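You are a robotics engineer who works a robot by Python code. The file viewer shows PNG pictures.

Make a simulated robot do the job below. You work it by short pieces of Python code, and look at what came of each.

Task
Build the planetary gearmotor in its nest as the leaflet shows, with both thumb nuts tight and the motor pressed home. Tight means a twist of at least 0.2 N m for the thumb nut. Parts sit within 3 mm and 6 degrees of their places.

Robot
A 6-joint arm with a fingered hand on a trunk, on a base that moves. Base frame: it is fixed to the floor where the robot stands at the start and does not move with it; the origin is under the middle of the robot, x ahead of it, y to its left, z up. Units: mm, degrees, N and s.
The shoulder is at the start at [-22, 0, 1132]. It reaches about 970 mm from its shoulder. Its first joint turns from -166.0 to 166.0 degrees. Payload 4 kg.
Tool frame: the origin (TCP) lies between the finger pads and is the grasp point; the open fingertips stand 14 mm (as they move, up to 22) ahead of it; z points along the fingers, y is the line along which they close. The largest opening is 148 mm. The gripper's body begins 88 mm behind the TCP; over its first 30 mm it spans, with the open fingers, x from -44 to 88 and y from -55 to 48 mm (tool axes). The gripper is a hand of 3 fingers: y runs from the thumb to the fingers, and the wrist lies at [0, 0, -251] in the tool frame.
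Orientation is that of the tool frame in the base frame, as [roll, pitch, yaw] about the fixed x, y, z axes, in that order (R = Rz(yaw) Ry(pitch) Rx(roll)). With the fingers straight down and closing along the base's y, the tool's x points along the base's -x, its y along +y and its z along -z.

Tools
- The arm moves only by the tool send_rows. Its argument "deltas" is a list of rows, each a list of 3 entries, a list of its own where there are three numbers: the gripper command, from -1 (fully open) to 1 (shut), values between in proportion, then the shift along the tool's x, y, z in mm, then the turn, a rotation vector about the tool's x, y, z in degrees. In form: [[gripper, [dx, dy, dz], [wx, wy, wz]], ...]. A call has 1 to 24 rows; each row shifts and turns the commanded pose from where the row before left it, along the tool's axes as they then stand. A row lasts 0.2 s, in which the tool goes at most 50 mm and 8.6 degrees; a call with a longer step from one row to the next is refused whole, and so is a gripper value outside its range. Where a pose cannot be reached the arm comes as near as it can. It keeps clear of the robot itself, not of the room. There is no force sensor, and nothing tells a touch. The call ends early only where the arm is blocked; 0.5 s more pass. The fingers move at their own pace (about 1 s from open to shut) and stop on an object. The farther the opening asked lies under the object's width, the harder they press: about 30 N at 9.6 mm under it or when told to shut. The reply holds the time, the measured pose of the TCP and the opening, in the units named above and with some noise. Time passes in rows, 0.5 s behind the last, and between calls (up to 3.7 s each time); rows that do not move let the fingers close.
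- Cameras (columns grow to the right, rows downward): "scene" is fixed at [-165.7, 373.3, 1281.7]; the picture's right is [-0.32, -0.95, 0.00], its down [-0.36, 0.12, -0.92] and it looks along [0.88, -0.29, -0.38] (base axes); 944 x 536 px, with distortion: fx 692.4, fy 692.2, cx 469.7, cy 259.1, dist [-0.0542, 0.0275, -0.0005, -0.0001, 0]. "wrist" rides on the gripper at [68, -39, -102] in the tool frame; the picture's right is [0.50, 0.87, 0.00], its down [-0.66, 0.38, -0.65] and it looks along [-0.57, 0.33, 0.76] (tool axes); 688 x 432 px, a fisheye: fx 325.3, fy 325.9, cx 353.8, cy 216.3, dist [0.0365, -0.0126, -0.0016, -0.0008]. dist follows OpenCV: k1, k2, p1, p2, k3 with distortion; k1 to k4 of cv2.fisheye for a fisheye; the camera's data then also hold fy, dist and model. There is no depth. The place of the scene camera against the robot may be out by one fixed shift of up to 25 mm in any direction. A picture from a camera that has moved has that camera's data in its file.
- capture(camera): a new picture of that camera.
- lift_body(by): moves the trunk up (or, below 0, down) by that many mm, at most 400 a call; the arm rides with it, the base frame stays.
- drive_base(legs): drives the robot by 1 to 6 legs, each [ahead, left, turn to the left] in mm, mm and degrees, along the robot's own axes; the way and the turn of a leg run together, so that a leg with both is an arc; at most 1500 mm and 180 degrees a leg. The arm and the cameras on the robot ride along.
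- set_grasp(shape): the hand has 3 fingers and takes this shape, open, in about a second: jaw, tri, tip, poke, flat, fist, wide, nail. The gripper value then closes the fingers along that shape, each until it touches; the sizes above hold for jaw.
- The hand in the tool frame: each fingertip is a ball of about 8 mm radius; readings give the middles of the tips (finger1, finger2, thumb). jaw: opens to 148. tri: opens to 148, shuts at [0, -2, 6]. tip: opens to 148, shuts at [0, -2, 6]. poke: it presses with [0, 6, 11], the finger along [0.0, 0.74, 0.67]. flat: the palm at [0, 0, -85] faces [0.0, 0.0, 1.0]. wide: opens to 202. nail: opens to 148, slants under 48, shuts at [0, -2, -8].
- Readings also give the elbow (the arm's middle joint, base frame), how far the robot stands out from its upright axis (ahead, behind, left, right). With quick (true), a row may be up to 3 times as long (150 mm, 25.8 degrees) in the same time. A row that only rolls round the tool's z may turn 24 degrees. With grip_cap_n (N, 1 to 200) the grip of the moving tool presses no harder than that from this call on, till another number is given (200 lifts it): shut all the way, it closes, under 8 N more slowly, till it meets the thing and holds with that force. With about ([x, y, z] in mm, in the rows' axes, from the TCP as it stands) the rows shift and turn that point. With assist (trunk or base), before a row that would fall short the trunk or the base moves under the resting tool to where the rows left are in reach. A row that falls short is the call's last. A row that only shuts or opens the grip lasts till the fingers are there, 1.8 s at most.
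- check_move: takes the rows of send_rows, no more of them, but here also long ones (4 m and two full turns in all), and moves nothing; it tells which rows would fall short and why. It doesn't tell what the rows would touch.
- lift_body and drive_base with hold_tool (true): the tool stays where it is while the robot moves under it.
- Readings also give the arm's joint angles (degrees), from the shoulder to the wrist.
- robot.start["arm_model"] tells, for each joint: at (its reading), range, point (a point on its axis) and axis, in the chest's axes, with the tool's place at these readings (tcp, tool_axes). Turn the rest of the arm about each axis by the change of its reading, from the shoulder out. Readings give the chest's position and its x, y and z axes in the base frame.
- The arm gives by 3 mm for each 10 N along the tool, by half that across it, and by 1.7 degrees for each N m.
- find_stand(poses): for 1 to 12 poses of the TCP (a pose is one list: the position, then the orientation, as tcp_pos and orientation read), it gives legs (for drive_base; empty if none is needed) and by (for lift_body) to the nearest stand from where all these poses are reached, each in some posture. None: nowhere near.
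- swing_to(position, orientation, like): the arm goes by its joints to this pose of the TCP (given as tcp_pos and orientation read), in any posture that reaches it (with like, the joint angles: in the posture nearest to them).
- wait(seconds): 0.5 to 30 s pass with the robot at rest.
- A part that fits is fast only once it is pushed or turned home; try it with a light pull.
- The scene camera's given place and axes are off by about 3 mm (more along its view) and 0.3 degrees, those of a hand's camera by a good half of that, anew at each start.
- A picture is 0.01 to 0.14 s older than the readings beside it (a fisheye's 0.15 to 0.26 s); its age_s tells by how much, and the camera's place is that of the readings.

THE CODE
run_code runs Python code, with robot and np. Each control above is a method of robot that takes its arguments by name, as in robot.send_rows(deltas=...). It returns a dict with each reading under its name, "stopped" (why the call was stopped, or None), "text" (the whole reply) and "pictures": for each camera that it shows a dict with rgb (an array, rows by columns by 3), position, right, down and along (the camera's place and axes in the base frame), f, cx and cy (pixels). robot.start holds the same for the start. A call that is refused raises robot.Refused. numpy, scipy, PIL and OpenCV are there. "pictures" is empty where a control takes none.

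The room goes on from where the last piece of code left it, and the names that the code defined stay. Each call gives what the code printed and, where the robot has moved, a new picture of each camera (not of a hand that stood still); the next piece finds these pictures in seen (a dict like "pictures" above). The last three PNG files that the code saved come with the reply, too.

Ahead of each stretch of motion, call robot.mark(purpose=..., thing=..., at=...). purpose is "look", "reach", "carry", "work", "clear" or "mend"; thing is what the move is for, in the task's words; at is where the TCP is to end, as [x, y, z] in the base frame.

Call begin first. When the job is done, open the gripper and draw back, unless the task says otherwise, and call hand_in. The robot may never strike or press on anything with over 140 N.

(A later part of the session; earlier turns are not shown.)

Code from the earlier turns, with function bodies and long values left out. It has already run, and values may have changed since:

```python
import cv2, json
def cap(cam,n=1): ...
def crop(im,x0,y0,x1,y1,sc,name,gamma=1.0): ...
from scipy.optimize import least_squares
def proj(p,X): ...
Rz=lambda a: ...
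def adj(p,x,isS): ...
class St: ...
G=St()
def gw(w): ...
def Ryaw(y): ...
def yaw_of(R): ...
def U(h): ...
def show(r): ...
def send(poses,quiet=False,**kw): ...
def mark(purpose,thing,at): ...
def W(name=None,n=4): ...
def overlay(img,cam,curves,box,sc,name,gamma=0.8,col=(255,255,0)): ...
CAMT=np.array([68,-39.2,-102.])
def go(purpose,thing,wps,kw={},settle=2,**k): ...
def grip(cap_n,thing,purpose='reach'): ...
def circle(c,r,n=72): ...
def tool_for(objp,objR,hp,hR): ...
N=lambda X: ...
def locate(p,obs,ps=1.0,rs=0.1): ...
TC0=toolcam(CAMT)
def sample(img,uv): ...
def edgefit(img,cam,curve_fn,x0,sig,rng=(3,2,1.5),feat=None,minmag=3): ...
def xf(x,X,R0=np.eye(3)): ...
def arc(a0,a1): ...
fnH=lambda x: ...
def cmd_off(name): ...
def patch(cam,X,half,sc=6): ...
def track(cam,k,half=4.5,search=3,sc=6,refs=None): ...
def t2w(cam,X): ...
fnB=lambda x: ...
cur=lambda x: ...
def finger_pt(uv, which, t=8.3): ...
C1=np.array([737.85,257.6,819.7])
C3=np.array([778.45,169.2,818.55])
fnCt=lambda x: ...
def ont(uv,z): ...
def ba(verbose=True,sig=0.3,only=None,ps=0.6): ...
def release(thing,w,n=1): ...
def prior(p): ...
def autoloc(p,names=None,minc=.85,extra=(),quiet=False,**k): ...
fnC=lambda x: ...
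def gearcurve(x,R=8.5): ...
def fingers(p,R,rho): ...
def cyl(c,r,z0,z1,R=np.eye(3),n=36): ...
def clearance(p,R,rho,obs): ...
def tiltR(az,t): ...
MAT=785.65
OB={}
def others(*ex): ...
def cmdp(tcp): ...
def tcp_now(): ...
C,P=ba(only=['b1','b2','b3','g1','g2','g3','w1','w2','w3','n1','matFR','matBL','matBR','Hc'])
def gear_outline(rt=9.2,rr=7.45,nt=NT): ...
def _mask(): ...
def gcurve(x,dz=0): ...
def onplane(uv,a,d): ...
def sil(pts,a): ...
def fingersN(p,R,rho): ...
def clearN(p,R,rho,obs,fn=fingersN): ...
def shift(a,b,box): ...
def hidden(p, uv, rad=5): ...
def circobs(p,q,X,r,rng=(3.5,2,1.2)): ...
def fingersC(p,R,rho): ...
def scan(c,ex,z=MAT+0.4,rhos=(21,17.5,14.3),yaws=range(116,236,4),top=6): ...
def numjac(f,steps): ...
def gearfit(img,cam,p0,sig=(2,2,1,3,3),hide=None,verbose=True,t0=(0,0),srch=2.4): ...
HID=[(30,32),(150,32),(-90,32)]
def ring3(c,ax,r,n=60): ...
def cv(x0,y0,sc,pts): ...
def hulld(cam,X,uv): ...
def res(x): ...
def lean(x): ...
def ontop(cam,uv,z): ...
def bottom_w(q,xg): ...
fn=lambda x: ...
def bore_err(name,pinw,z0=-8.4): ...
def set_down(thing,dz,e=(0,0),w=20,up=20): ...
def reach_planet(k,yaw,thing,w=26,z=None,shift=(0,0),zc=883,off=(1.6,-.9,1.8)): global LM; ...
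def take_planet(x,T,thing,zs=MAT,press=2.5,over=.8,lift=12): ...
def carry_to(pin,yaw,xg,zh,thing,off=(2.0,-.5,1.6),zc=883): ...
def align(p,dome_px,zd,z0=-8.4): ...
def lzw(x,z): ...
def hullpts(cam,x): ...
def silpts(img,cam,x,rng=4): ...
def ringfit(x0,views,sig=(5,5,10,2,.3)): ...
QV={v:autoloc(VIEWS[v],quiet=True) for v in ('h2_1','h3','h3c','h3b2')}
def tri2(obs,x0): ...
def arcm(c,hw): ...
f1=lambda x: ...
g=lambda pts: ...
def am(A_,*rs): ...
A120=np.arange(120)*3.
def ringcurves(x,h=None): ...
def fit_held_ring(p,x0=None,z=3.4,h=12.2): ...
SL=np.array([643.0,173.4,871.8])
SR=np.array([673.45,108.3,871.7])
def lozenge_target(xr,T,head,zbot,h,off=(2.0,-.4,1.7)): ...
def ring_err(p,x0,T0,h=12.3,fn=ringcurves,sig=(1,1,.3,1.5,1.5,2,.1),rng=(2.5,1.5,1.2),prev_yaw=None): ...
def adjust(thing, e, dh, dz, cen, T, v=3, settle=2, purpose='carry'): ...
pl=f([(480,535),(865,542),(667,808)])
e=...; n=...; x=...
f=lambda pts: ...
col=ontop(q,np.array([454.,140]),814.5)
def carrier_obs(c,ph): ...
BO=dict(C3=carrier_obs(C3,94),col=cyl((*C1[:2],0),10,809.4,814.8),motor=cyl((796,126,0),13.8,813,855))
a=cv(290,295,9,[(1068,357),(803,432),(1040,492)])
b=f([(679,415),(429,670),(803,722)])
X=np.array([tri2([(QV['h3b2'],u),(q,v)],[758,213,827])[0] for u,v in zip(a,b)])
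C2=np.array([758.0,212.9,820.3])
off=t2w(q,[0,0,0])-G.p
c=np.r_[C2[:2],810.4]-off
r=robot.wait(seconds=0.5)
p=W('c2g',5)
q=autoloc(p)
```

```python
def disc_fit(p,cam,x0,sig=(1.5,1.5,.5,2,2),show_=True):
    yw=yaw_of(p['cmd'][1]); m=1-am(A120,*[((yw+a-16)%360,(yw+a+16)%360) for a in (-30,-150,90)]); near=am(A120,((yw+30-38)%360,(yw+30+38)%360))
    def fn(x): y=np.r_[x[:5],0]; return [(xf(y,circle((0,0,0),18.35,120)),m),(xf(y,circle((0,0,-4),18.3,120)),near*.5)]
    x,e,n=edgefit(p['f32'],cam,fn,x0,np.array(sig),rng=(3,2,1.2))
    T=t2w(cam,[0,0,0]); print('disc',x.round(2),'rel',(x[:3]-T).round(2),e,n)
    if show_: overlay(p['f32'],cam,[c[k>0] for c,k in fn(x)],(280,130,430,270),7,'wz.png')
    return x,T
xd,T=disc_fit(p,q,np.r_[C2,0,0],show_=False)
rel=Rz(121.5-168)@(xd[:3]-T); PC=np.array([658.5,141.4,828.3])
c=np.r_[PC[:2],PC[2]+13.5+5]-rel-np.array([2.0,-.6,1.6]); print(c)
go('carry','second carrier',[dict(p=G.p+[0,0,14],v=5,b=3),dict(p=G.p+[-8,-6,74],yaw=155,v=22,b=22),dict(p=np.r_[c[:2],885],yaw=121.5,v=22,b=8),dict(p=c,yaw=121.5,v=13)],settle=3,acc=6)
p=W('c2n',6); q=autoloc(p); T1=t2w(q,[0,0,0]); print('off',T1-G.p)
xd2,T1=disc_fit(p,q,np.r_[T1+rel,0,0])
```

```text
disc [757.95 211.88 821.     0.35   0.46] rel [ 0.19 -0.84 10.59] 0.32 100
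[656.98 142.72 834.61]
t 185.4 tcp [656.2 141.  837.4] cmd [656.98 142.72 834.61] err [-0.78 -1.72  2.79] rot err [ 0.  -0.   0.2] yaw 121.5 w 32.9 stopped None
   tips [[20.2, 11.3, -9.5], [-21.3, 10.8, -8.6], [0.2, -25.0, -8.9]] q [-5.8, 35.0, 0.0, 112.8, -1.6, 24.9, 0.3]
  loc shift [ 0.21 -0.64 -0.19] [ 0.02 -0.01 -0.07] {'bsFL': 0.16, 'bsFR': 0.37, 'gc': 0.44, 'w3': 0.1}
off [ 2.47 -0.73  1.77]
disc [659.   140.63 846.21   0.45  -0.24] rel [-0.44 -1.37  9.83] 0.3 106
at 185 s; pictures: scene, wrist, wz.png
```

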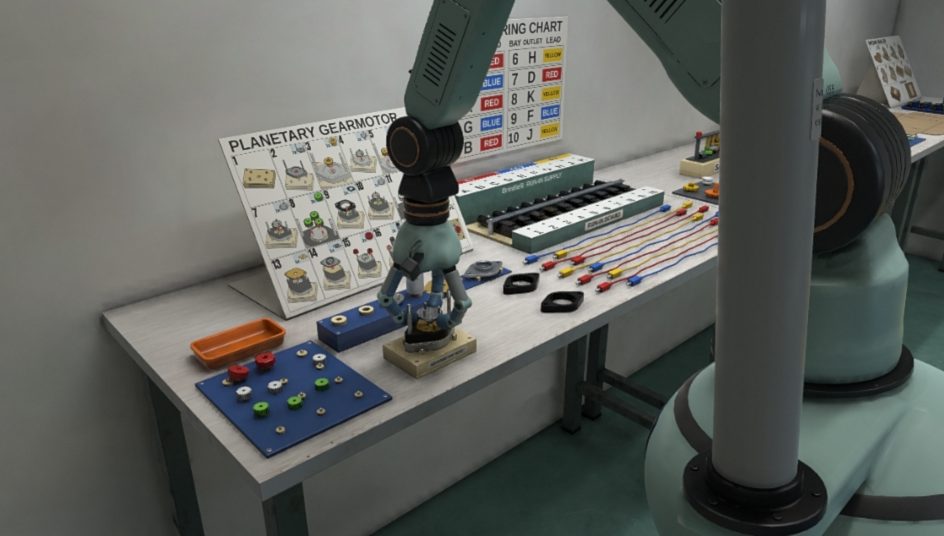

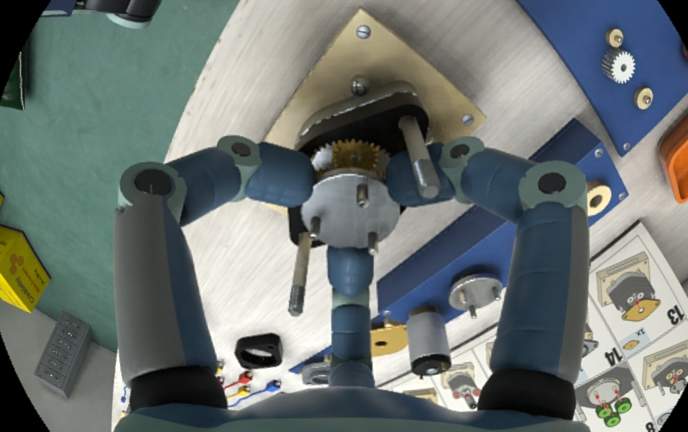

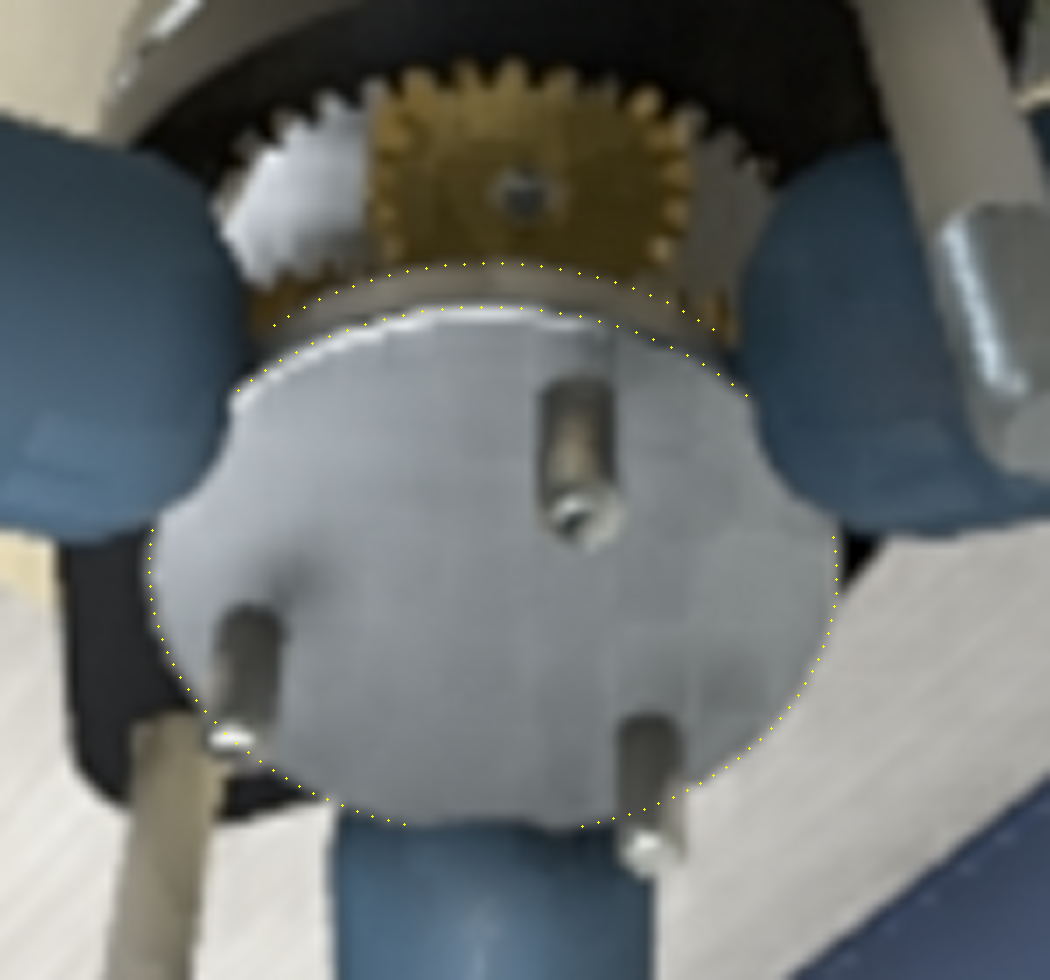

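```python
u2=cv(280,130,7,[(523,193)])[0]
X,r_=tri2([(QV['rA8'],pl[1]),(q,u2)],[647,148,828]); print(X,r_)
Xs=np.array([ontop(QV['rA8'],u,X[2]) for u in pl]); print(Xs,Xs.mean(0))
for k in ('nsFL','nsBL','HtR'):
    o=circobs(p,q,dict(P,HtR=SR)[k],2.7 if k[0]=='n' else 2.05); print(k,o[1]-np.r_[dict(P,HtR=SR)[k][:2],0],o[2:])
```

```text
[647.3  148.83 828.58] [ 0.12 -0.33  0.14  0.25]
[[657.65 128.65 828.58]
 [647.48 148.87 828.58]
 [670.03 147.53 828.58]] [658.39 141.68 828.58]
nsFL [0.55 0.29 2.63] (0.47, 35)
nsBL [-0.05  0.26  2.64] (0.49, 25)
HtR [0.18 0.3  1.97] (0.26, 36)
at 185 s; pictures: none, as the robot has not moved
```

```python
PC=np.array([658.4,141.7,828.6])
go('carry','second carrier',[dict(p=G.p+[-.3,1.15,-3.3],v=2.5)],settle=2,acc=5)
p=W('c2n2',6); q=autoloc(p); T2=t2w(q,[0,0,0]); print('off',T2-G.p)
xd3,T2=disc_fit(p,q,np.r_[T2+xd2[:3]-T1+[0,0,.2],0,0],sig=(1.5,1.5,.25,2,2)); print('err',PC[:2]-xd3[:2])
```

```text
t 186.3 tcp [657.1 143.  831.7] cmd [656.68 143.87 831.31] err [ 0.42 -0.87  0.39] rot err [-0.05  0.09  0.2 ] yaw 121.5 w 32.9 stopped None
   tips [[20.2, 11.3, -9.5], [-21.3, 10.8, -8.6], [0.2, -25.0, -8.9]] q [-6.0, 35.6, 0.0, 112.6, -1.7, 24.7, 0.6]
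  loc shift [-0.14 -0.1  -0.21] [-0.03 -0.03 -0.07] {'bsFL': 0.21, 'bsFR': 0.1, 'w3': 0.1}
off [ 2.21 -0.06  1.78]
disc [658.33 142.5  843.03   0.48  -0.15] rel [-0.55 -1.31  9.95] 0.29 104
err [ 0.07 -0.8 ]
at 186 s; pictures: scene, wrist, wz.png
```

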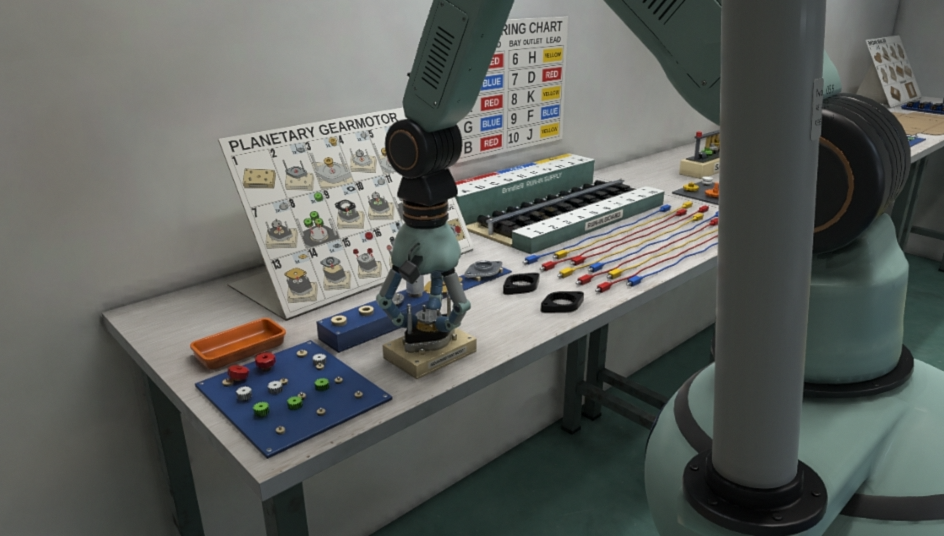

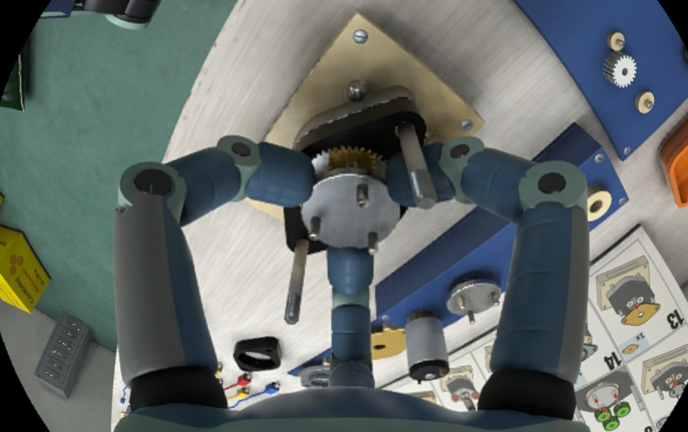

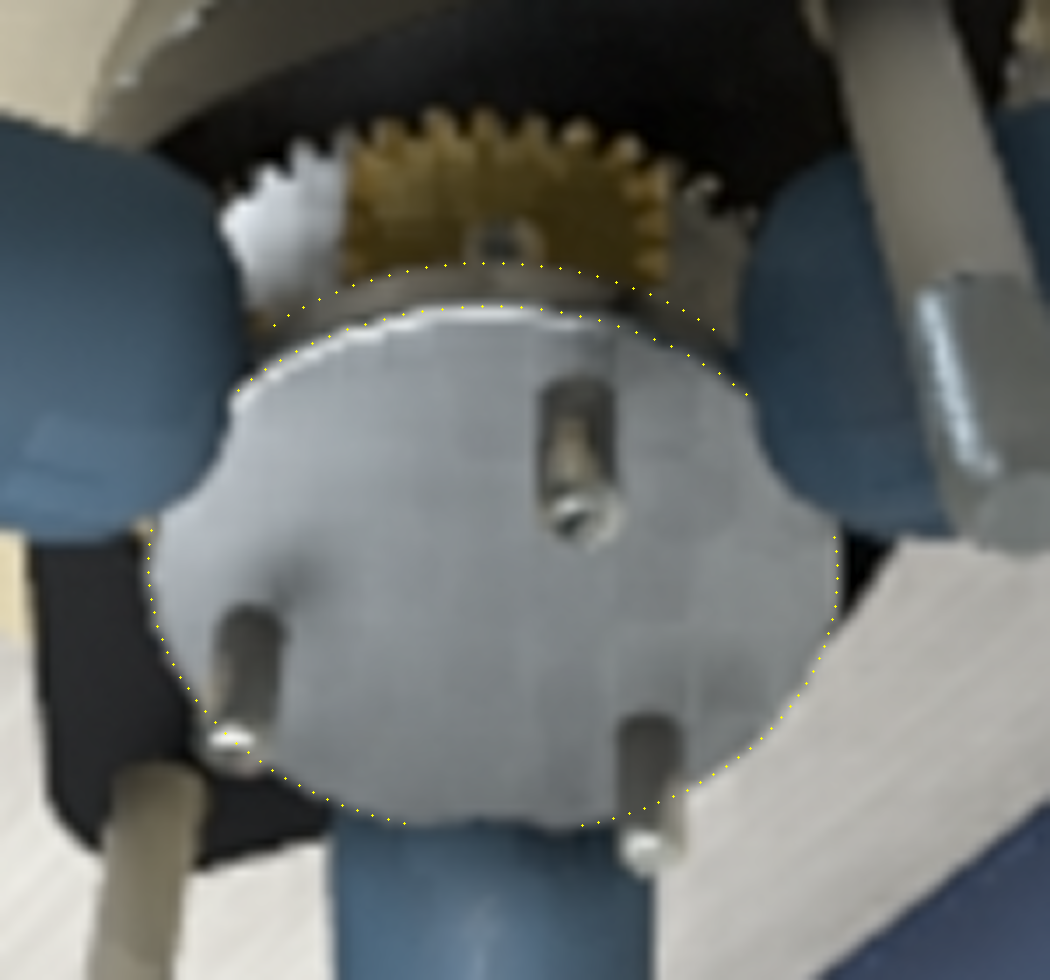

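```python
p0=G.p.copy(); pp=p0+[.1,-.5,0]; mark('carry','second carrier',pp-[0,0,4.5])
send([(pp-[0,0,z],G.R,1.0) for z in (.4,1.6,3,4.5,4.5,4.5)])
p=W('c2n3',6); q=autoloc(p); T3=t2w(q,[0,0,0]); print('off',T3-G.p)
xd4,T3=disc_fit(p,q,np.r_[T3+xd3[:3]-T2,0,0],sig=(1.5,1.5,.5,3,3)); print('err',PC[:2]-xd4[:2])
```

```text
t 187.6 tcp [657.6 143.5 828.7] cmd [656.78 143.37 826.81] err [0.82 0.13 1.89] rot err [-0.05  0.09  0.2 ] yaw 121.5 w 32.9 stopped None
   tips [[20.2, 11.3, -9.5], [-21.3, 10.8, -8.6], [0.2, -25.0, -8.9]] q [-6.0, 36.1, 0.0, 112.5, -1.7, 24.2, 0.6]
  loc shift [-0.19  0.14  0.05] [-0.06  0.02 -0.12] {'bsFL': 0.2, 'bsFR': 0.16, 'w3': 0.08}
off [2.22 0.09 2.11]
disc [658.13 142.37 839.34   0.68  -0.09] rel [-0.87 -1.1  10.43] 0.34 97
err [ 0.27 -0.67]
at 188 s; pictures: scene, wrist, wz.png
```

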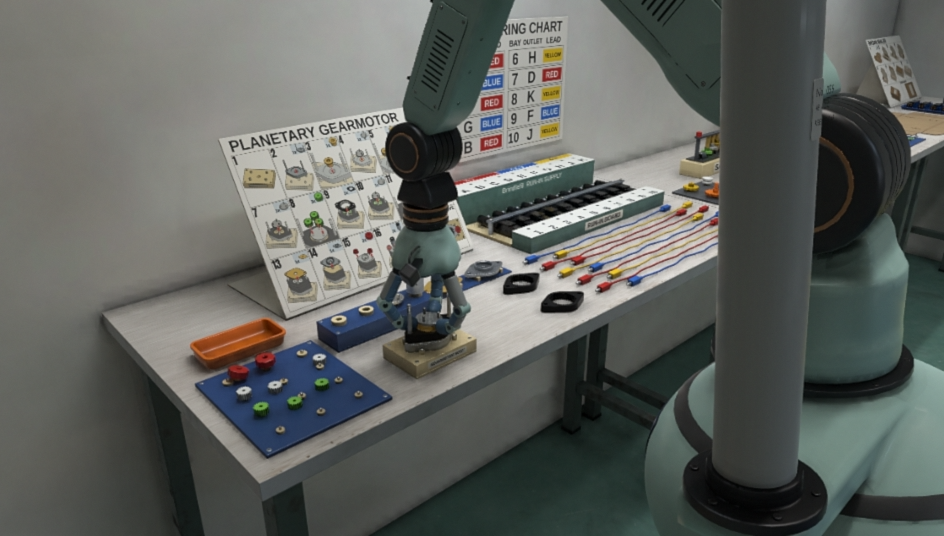

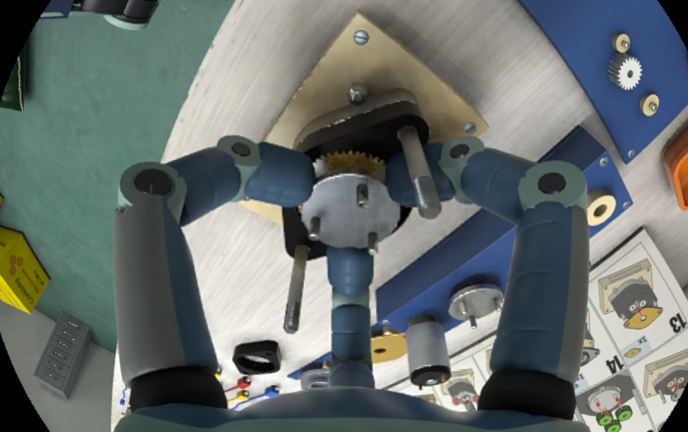

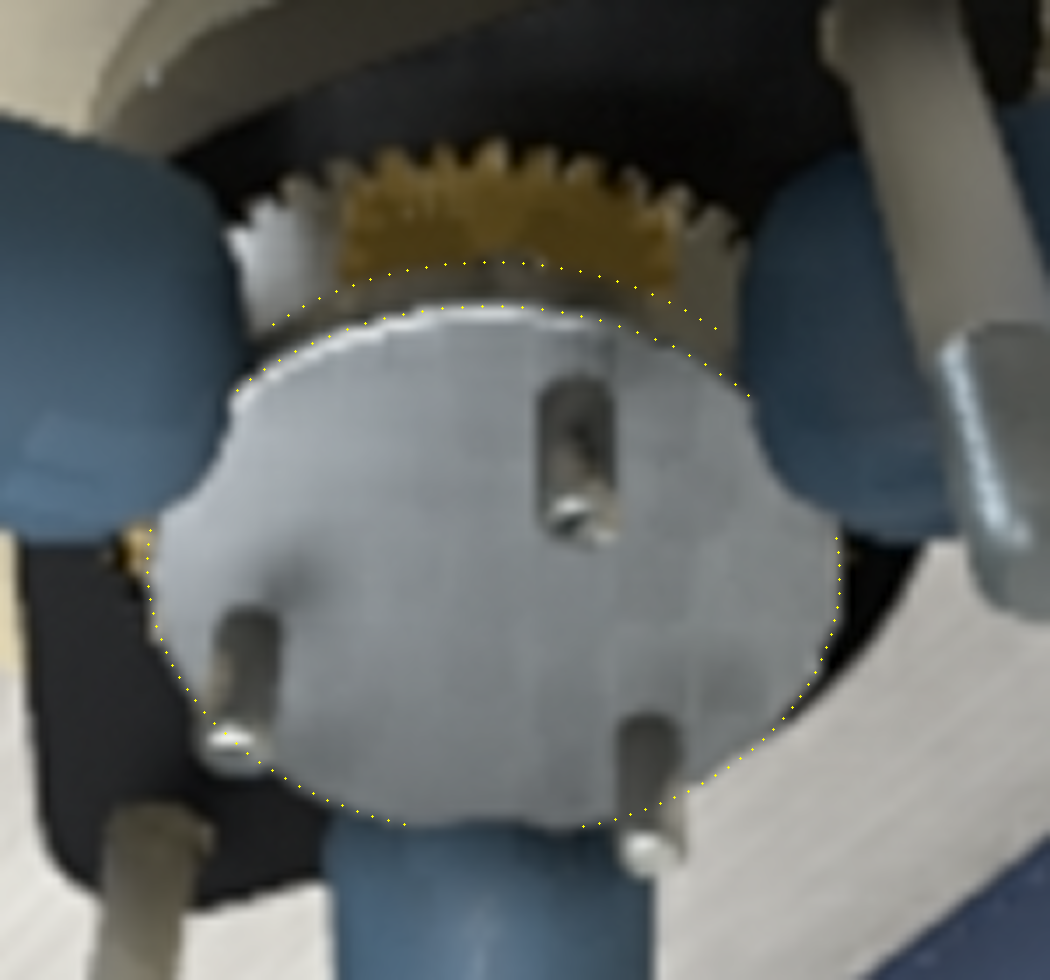

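```python
mark('clear','second carrier',G.p+[0,0,30]); pp=G.p.copy()
send([(pp,G.R,gw(40)),(pp+[0,0,.3],G.R,gw(40))]+[(pp+[0,0,z],G.R,gw(40)) for z in (3,11,21,28,30,30,30)],grip_cap_n=200)
p=W('c2r',6); q=autoloc(p); QV['c2r']=q
crop(p['f32'],270,85,440,235,8,'wz.png',0.7)
s=cap('scene',8); crop(s['f32'],395,295,470,355,14,'a.png',0.7)
```

```text
t 190.0 tcp [656.2 142.2 856.6] cmd [656.78 143.37 856.81] err [-0.58 -1.17 -0.21] rot err [-0.05  0.09  0.2 ] yaw 121.5 w 39.8 stopped None
   tips [[23.9, 13.9, -7.9], [-24.6, 12.8, -7.0], [-0.6, -28.1, -9.0]] q [-6.0, 32.2, 0.0, 113.0, -1.5, 27.5, 0.4]
  loc shift [-0.16 -0.21 -0.32] [-0.01 -0.05 -0.05] {'bsFL': 0.15, 'bsFR': 0.05, 'w3': 0.08}
at 190 s; pictures: scene, wrist, wz.png, a.png
```

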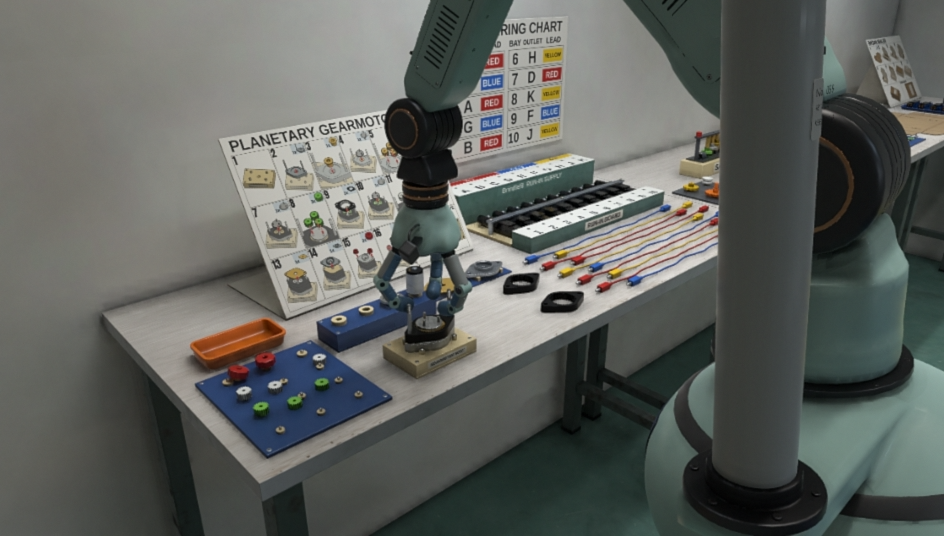

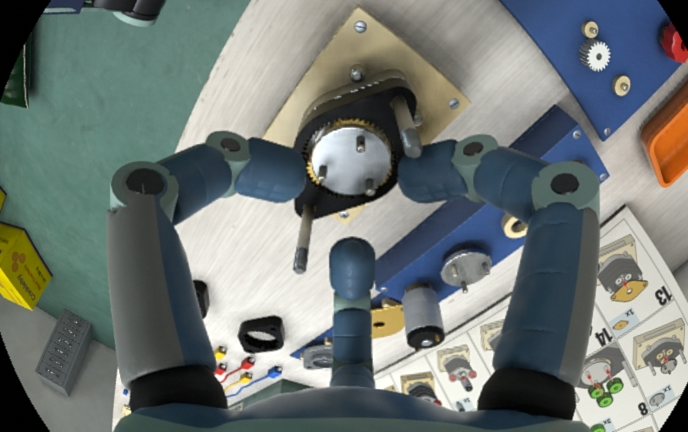

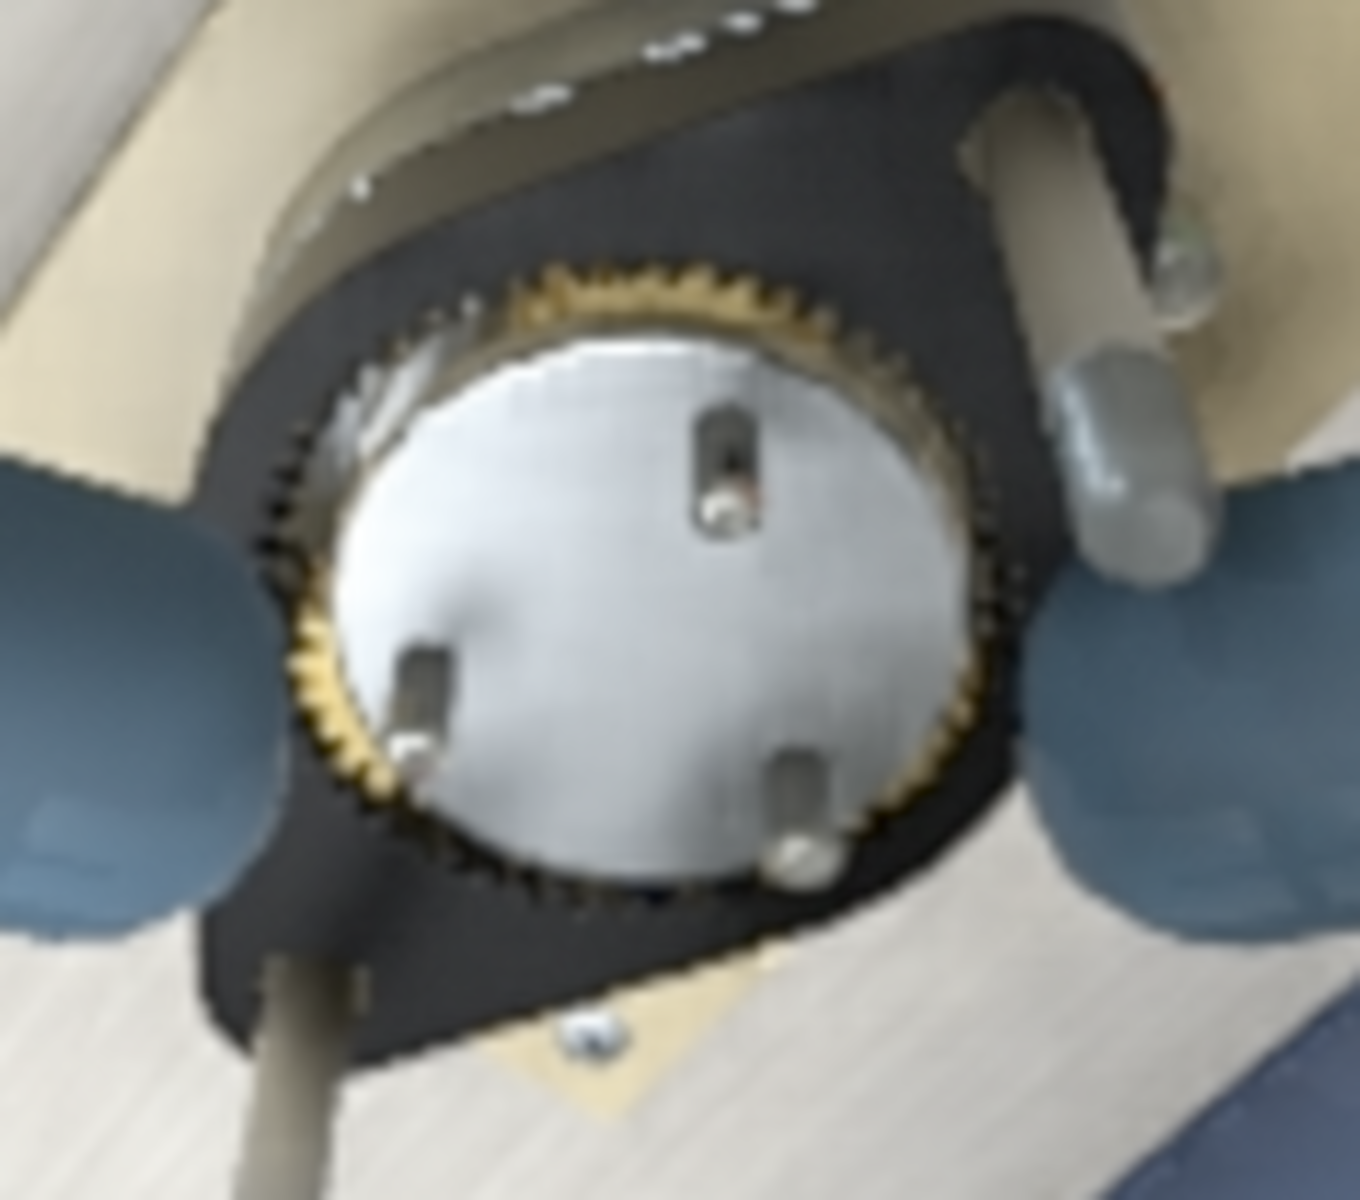

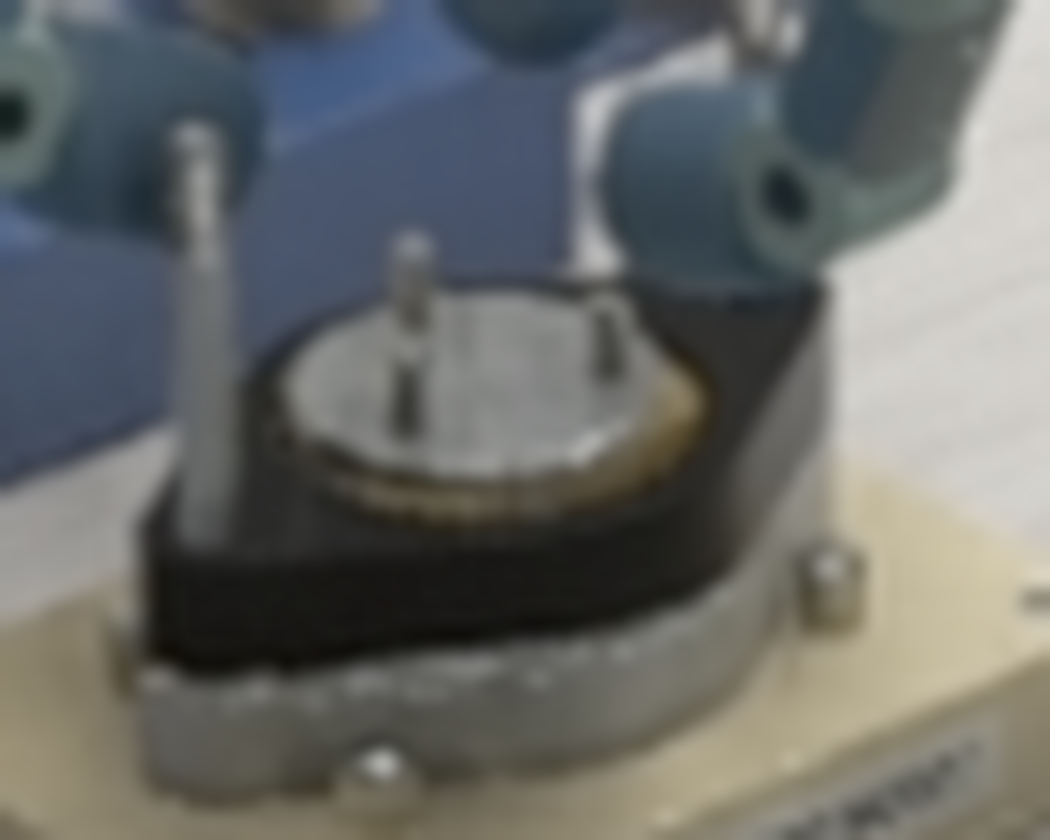

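```python
def disc_seated(p,q,z0,s=None):
    fn=lambda x:[(circle(x[:3],18.35,120),np.ones(120))]
    x,e,n=edgefit(p['f32'],q,fn,[*PC[:2],z0],np.array([1,1,2]),rng=(3,2,1.2)); print('disc',x,e,n); return x
xd=disc_seated(p,q,832.6)
f=lambda pts:cv(270,85,8,pts); g=lambda pts:cv(395,295,14,pts)
dm=f([(728,508),(412,752),(803,857)]); ds=g([(408,355),(612,305),(412,246)])
PN=np.array([tri2([(q,a),(C['S'],b)],[658,141,840])[0] for a,b in zip(dm,ds)]); print(PN,PN.mean(0))
for u in f([(726,403),(427,640),(797,748)]):
    X=ontop(q,u,xd[2])+1.9*U(331); d=X[:2]-xd[:2]; print('base',X.round(2),np.linalg.norm(d).round(2),np.degrees(np.arctan2(d[1],d[0]))%360)
for k,ex in (('g3',['g3']),('g2',['g2','g3']),('g2',['g2','g1','g3']),('g1',['g1']),('g1',['g1','g3']),('g1',['g1','g3','g2'])):
    print(k,ex,scan(P[k],ex,z=P[k][2]-11 if k=='g1' else MAT+.4,rhos=(20.5,17.5,14.3),yaws=range(104,224,2),top=4))
```

```text
disc [658.8  141.54 831.14] 0.4 87
[[649.03 151.59 841.14]
 [654.88 128.7  840.15]
 [670.73 145.11 841.67]] [658.21 141.8  840.99]
base [649.77 151.26 831.14] 13.27 132.86975228944118
base [655.11 128.82 831.14] 13.23 253.84882212423184
base [672.15 144.38 831.14] 13.65 12.036032701148502
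g3 ['g3'] [((3.0, 'w2'), 122), ((2.4, 'pg2'), 124), ((2.2, 'w2'), 120), ((1.7, 'pg2'), 126)]
g2 ['g2', 'g3'] [((0.4, 'w2'), 196), ((0.3, 'pg2'), 198), ((-0.1, 'pg2'), 200), ((-0.6, 'pg2'), 202)]
g2 ['g2', 'g1', 'g3'] [((0.4, 'w2'), 196), ((0.3, 'pg2'), 198), ((-0.1, 'pg2'), 200), ((-0.3, 'pg2'), 154)]
g1 ['g1'] [((3.8, 'pb1'), 220), ((3.1, 'g2'), 218), ((2.6, 'pb1'), 222), ((2.4, 'w2'), 146)]
g1 ['g1', 'g3'] [((3.8, 'pb1'), 220), ((3.1, 'g2'), 218), ((2.6, 'pb1'), 222), ((2.4, 'w2'), 146)]
g1 ['g1', 'g3', 'g2'] [((6.5, 'pg2'), 214), ((6.0, 'pg2'), 212), ((5.8, 'pb1'), 216), ((5.5, 'pg2'), 210)]
at 190 s; pictures: none, as the robot has not moved
```

```python
p,q,x,T=reach_planet('g3',122,'green planet')
```

```text
t 193.1 tcp [610.3 299.  787.7] cmd [609.9  300.1  786.85] err [ 0.4  -1.1   0.85] rot err [-0.03 -0.14  0.1 ] yaw 122.0 w 26.0 stopped None
   tips [[18.4, 11.1, -7.8], [-18.4, 10.8, -8.0], [0.2, -21.2, -8.2]] q [-23.3, 47.2, 0.0, 97.3, -6.0, 29.0, 21.1]
  loc shift [-0.75 -0.42 -0.43] [0.03 0.02 0.03] {'g2': 0.27, 'w3': 0.13, 'g1': 0.56, 'w1': 0.35}
off [ 1.58 -0.56  1.61]
  gear [611.48 299.06 794.53   0.12   0.85  15.3 ] rms 0.167
in tool [-0.4  -0.25 -6.07]
at 193 s; pictures: scene, wrist, wz.png
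```

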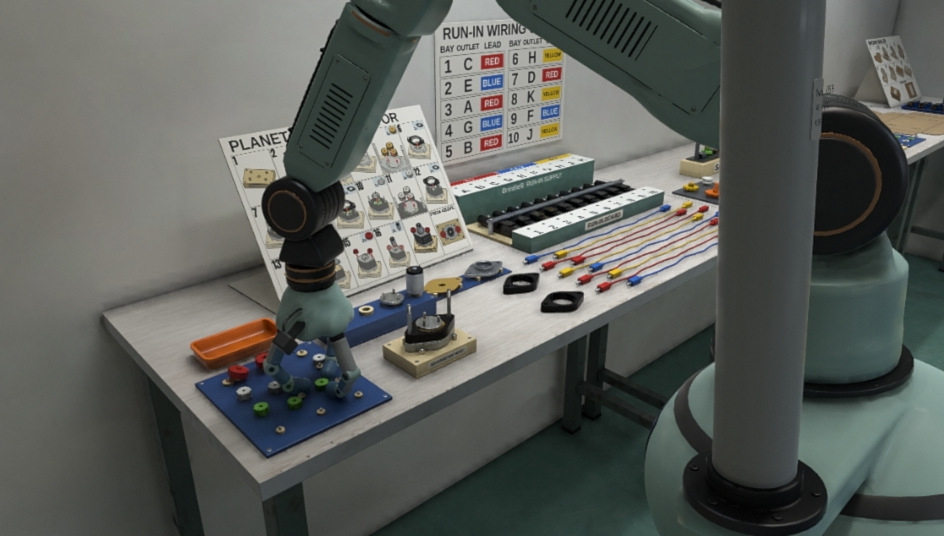

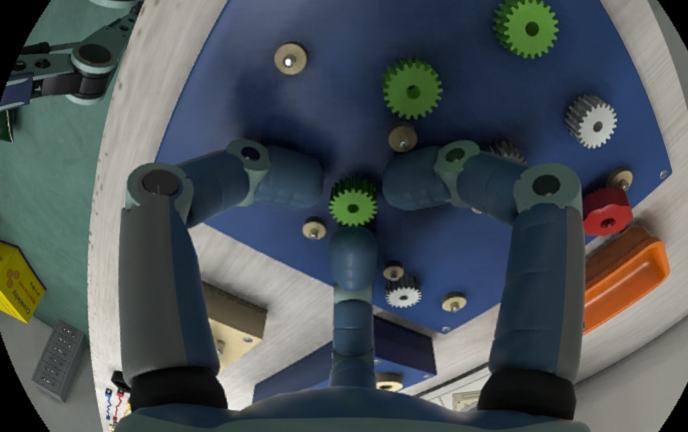

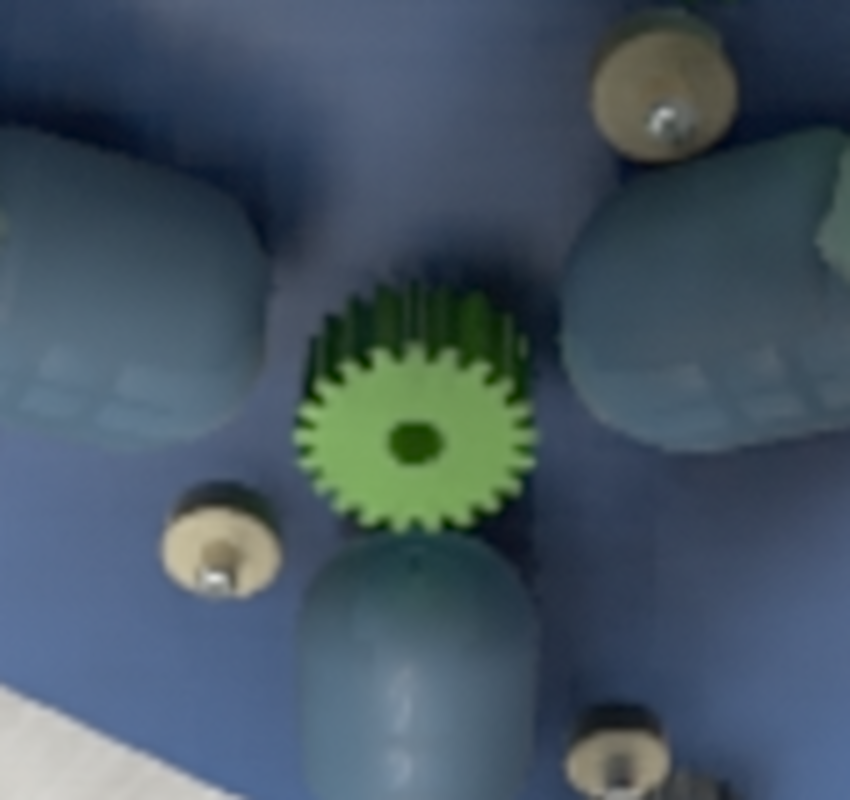

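```python
p,xg=take_planet(x,T,'green planet',over=1.0,lift=14)
```

```text
t 193.8 tcp [609.7 300.2 785.7] cmd [610.41 299.94 783.44] err [-0.71  0.26  2.26] rot err [ 0.11 -0.17  0.1 ] yaw 122.0 w 26.1 stopped None
   tips [[18.4, 11.1, -7.8], [-18.0, 10.2, -8.3], [0.2, -21.2, -8.2]] q [-23.2, 47.5, 0.0, 97.1, -6.0, 28.8, 21.0]
t 194.5 tcp [609.4 300.2 785.7] cmd [610.41 299.94 783.44] err [-1.01  0.26  2.26] rot err [ 0.02 -0.22  0.1 ] yaw 122.0 w 15.0 stopped None
   tips [[12.3, 7.6, -7.3], [-12.8, 7.8, -8.1], [-0.2, -14.4, -8.1]] q [-23.3, 47.5, 0.0, 97.1, -6.1, 28.9, 21.1]
t 195.3 tcp [609.7 299.1 785.1] cmd [610.41 299.94 780.94] err [-0.71 -0.84  4.16] rot err [ 0.11 -0.17  0.1 ] yaw 122.0 w 15.4 stopped None
   tips [[12.3, 7.0, -9.3], [-11.8, 6.9, -8.6], [0.5, -14.0, -9.2]] q [-23.2, 47.6, 0.0, 97.2, -6.1, 28.6, 21.1]
t 196.3 tcp [610.3 298.1 795.5] cmd [610.41 299.94 794.94] err [-0.11 -1.84  0.56] rot err [-0.   0.   0.1] yaw 122.0 w 15.4 stopped None
   tips [[12.3, 7.0, -9.3], [-11.8, 6.9, -8.6], [0.5, -14.0, -9.2]] q [-23.3, 46.1, 0.0, 97.6, -5.9, 29.7, 20.9]
  gear [-0.5  -0.27 -8.41  0.8   0.53  4.27] rms 0.196
at 196 s; pictures: scene, wrist, wz.png
```

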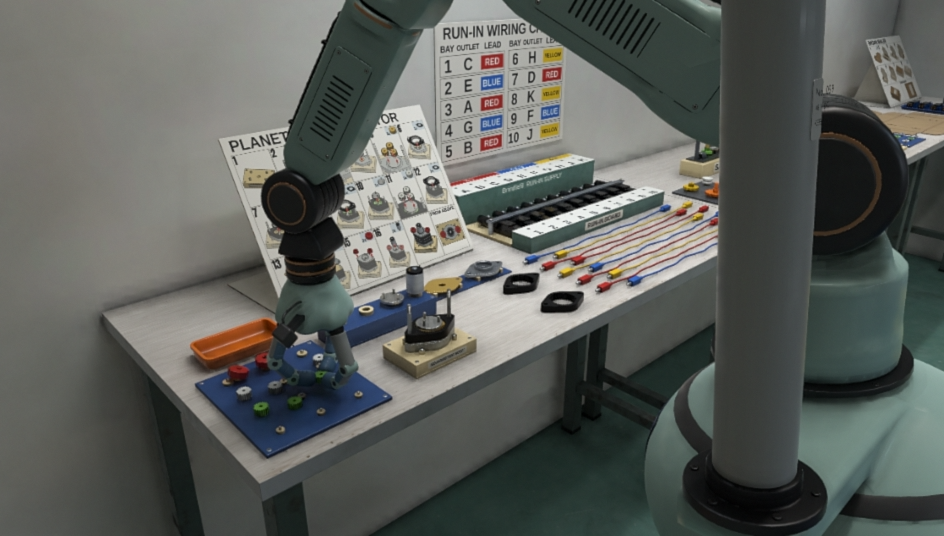

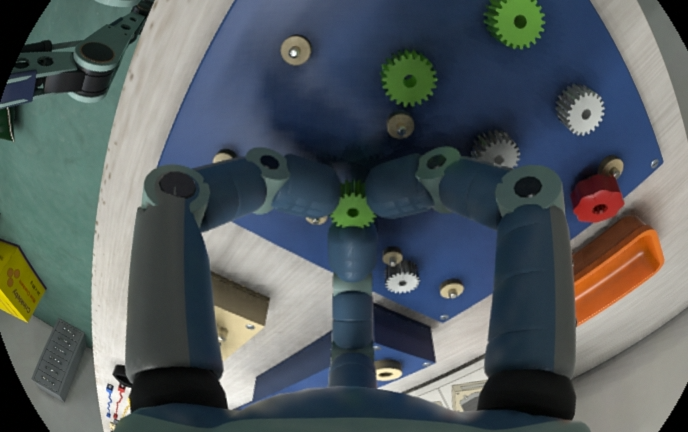

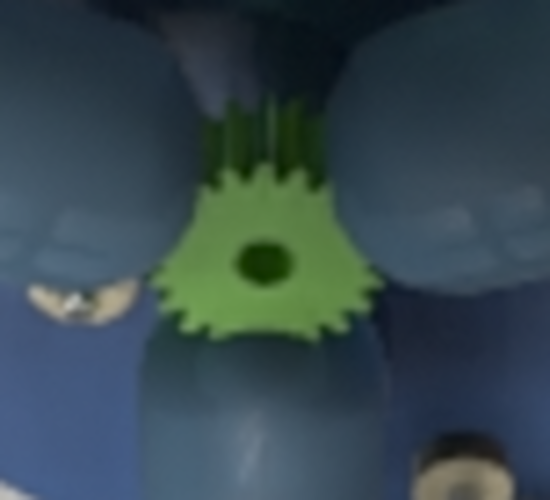

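```python
OB.pop('g3',None)
carry_to(np.array([671.3,144.7]),104,xg,859.5,'green planet',off=(2.2,-.4,1.7))
p=W('g1h',6); crop(p['f32'],290,100,440,260,7,'wz.png',0.8)
```

```text
t 200.0 tcp [670.3 143.9 859.3] cmd [669.24 145.65 857.8 ] err [ 1.06 -1.75  1.5 ] rot err [-0.07 -0.12  0.  ] yaw 104.0 w 15.3 stopped None
   tips [[12.3, 7.0, -9.3], [-11.8, 6.9, -8.6], [0.5, -14.0, -9.2]] q [-5.5, 33.2, 0.0, 110.5, -1.6, 29.1, 17.5]
at 200 s; pictures: scene, wrist, wz.png
```

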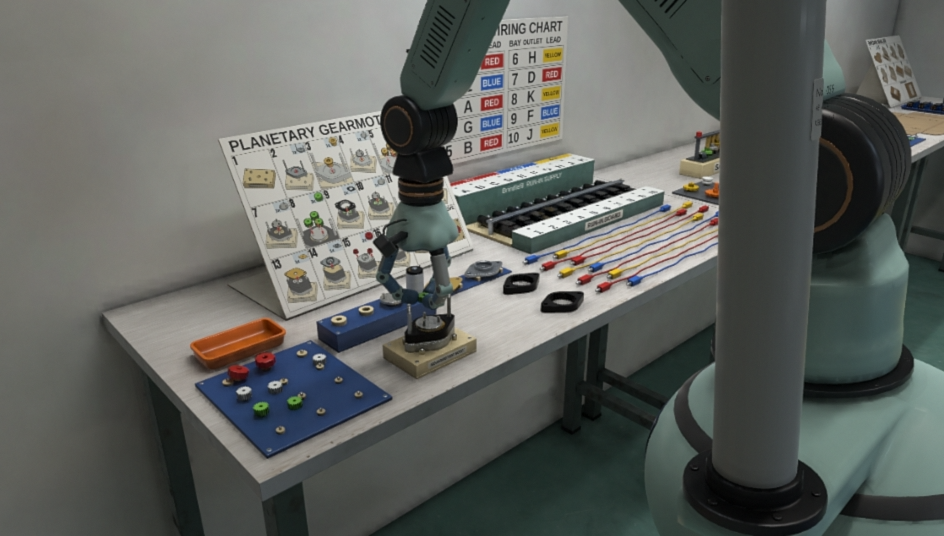

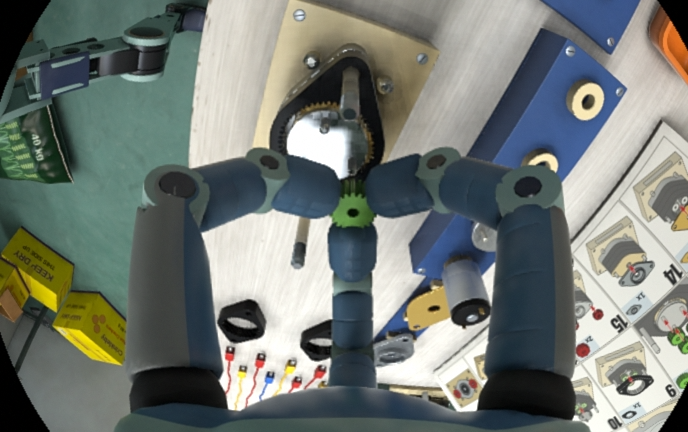

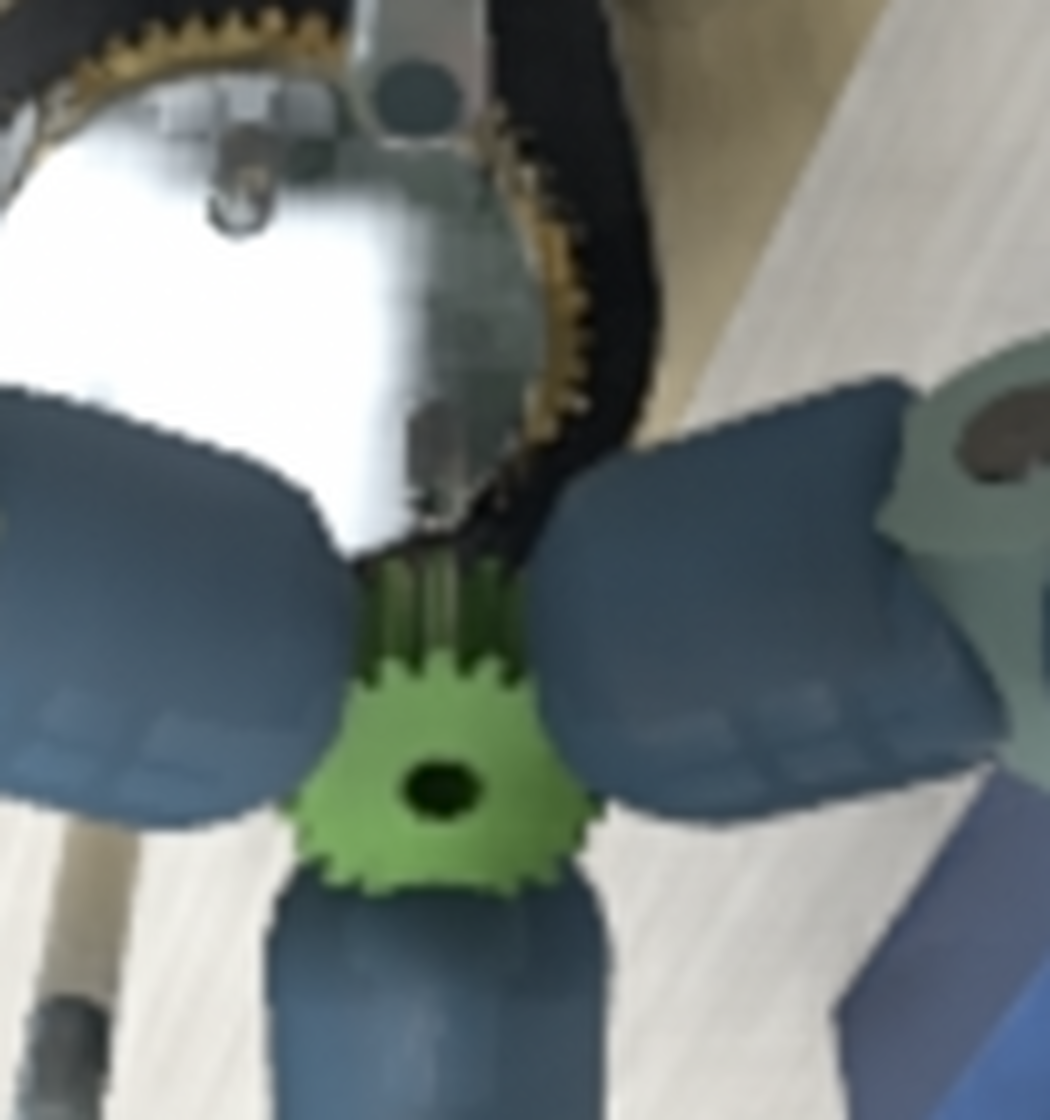

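```python
RP=[P[k] for k in ('nsFL','nsBL','nsBR','nsFR','bsFL','bsFR','gc','gL','matFR','w3','w1','w2','g1','g2','pFL','pFR','pBL','pBR','mL','mR','rBL','rCL')]+[np.array([739.9,258.3,813.3]),np.array([758,213,813.3]),SL,SR]
def reloc(qA,pB,half=4.5,search=3,sc=6,minc=.9):
    q0=prior(pB); q0=dict(q0); q0['position']=qA['position']+(pB['cmd'][0]+pB['cmd'][1]@CAMT)-(qA['cmd'][0]+qA['cmd'][1]@CAMT)
    dR=pB['cmd'][1]@qA['cmd'][1].T
    for k in ('right','down','along'): q0[k]=dR@qA[k]
    q=q0
    for it in range(2):
        obs=[]
        for X in RP:
            ua,ub=proj(qA,X)[0],proj(q,X)[0]
            if not all(10<u[0]<678 and 10<u[1]<390 and np.hypot(u[0]-353,u[1]-216)<350 for u in (ua,ub)): continue
            if hidden(qA,ua,6)>.3 and X[2]>800 or hidden(pB,ub,6)>.3 and X[2]>800: continue
            hf=2.6 if X[2]>860 else half
            Tm=patch(qA,X,hf,sc); I=patch(q,X,hf+search,sc)
            if Tm.std(axis=(0,1)).mean()<9: continue
            m=cv2.matchTemplate(I,Tm,cv2.TM_CCOEFF_NORMED); i,j=np.unravel_index(m.argmax(),m.shape)
            if m.max()<minc or not(0<i<m.shape[0]-1 and 0<j<m.shape[1]-1): continue
            sub=lambda a,b,c:(a-c)/(2*(a-2*b+c))
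            off=np.array([j+sub(*m[i,j-1:j+2])-(m.shape[1]-1)/2,i+sub(*m[i-1:i+2,j])-(m.shape[0]-1)/2,0])/sc
            obs.append((X,proj(q,X+off)[0]))
        X=np.array([o[0] for o in obs]);uv=np.array([o[1] for o in obs])
        s_=least_squares(lambda x:np.r_[((proj(adj(q0,x,0),X)-uv)/.2).ravel(),x[:3]/1.,x[3:]/.25],np.zeros(6),loss='cauchy',f_scale=2)
        q=adj(q0,s_.x,0)
    print('  reloc',(q['position']-q0['position']).round(2),s_.x[3:].round(2),np.linalg.norm(proj(q,X)-uv,axis=1).round(1))
    return q
def align(p,dome_px,zd,z0=-8.4):
    q=autoloc(p,quiet=True); pinw=ontop(q,dome_px,zd); print('pin',pinw,'r',np.linalg.norm(pinw[:2]-PC[:2]).round(2),'az',(np.degrees(np.arctan2(*(pinw[:2]-PC[:2])[::-1]))%360).round(1),'off',t2w(q,[0,0,0])-G.p,list(q.get('obs',[])))
    xg=gearfit(p['f32'],TC0,np.array([0,-.3,z0]),sig=(2,2,.3,10,10),hide=HID)
    t=t2w(q,xg[:3]); b=bottom_w(q,xg); e=pinw[:2]-(t+b)[:2]/2; print('e',e,'bottom',b[2])
    return q,pinw,e,b[2]
def bore_err(name,pinw,qA,z0=-8.4):
    p=W(name,5); q=reloc(qA,p); xg=gearfit(p['f32'],TC0,np.array([0,-.3,z0]),sig=(2,2,.3,10,10),hide=HID)
    t=t2w(q,xg[:3]); b=bottom_w(q,xg); m=(t+b)/2
    print('off',(t2w(q,[0,0,0])-G.p).round(2),'bottom z',round(b[2],2),'pin-bore',(pinw[:2]-m[:2]).round(2))
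    crop(p['f32'],290,110,440,270,5,'wz.png',0.8)
    return p,q,xg,pinw[:2]-m[:2],b[2]
qA,pinw,e,zb=align(p,cv(290,100,7,[(435,501)])[0],840.7)
print('near pin',ontop(qA,cv(290,100,7,[(240,205)])[0],840.7),PN[0], 'base',ontop(qA,cv(290,100,7,[(437,400)])[0],832.3)+1.9*U(314))
go('carry','green planet',[dict(p=G.p+np.r_[e,843.3-zb],v=6)],settle=2,acc=5)
p,q,xg,e,zb=bore_err('g1b',pinw,qA)
```

```text
pin [671.2  144.38 840.7 ] r 13.08 az 11.8 off [ 2.81 -0.89  1.78] ['bsFL', 'bsFR', 'gc']
  gear [-0.54 -0.22 -8.41 -0.7   0.04  4.52] rms 0.354
e [-0.81  0.18] bottom 858.7944232638082
near pin [648.73 151.34 840.7 ] [649.03 151.59 841.14] base [670.9  144.82 832.3 ]
t 201.3 tcp [669.2 145.  844.3] cmd [668.43 145.83 842.31] err [ 0.77 -0.83  1.99] rot err [-0.1  -0.02  0.  ] yaw 104.0 w 15.3 stopped None
   tips [[12.3, 7.0, -9.3], [-11.8, 6.9, -8.6], [0.5, -14.0, -9.2]] q [-5.6, 35.1, 0.0, 110.4, -1.7, 27.4, 17.7]
  reloc [-0.08  0.27  0.53] [-0.01 -0.08 -0.02] [0.1 0.1 0.2 0.1 0.1 0.2 0.2 0.2 0.1]
  gear [-0.59 -0.26 -8.48  2.38 -0.98  5.01] rms 0.336
off [ 2.61 -0.76  2.32] bottom z 843.92 pin-bore [0.44 0.06]
at 201 s; pictures: scene, wrist, wz.png
```

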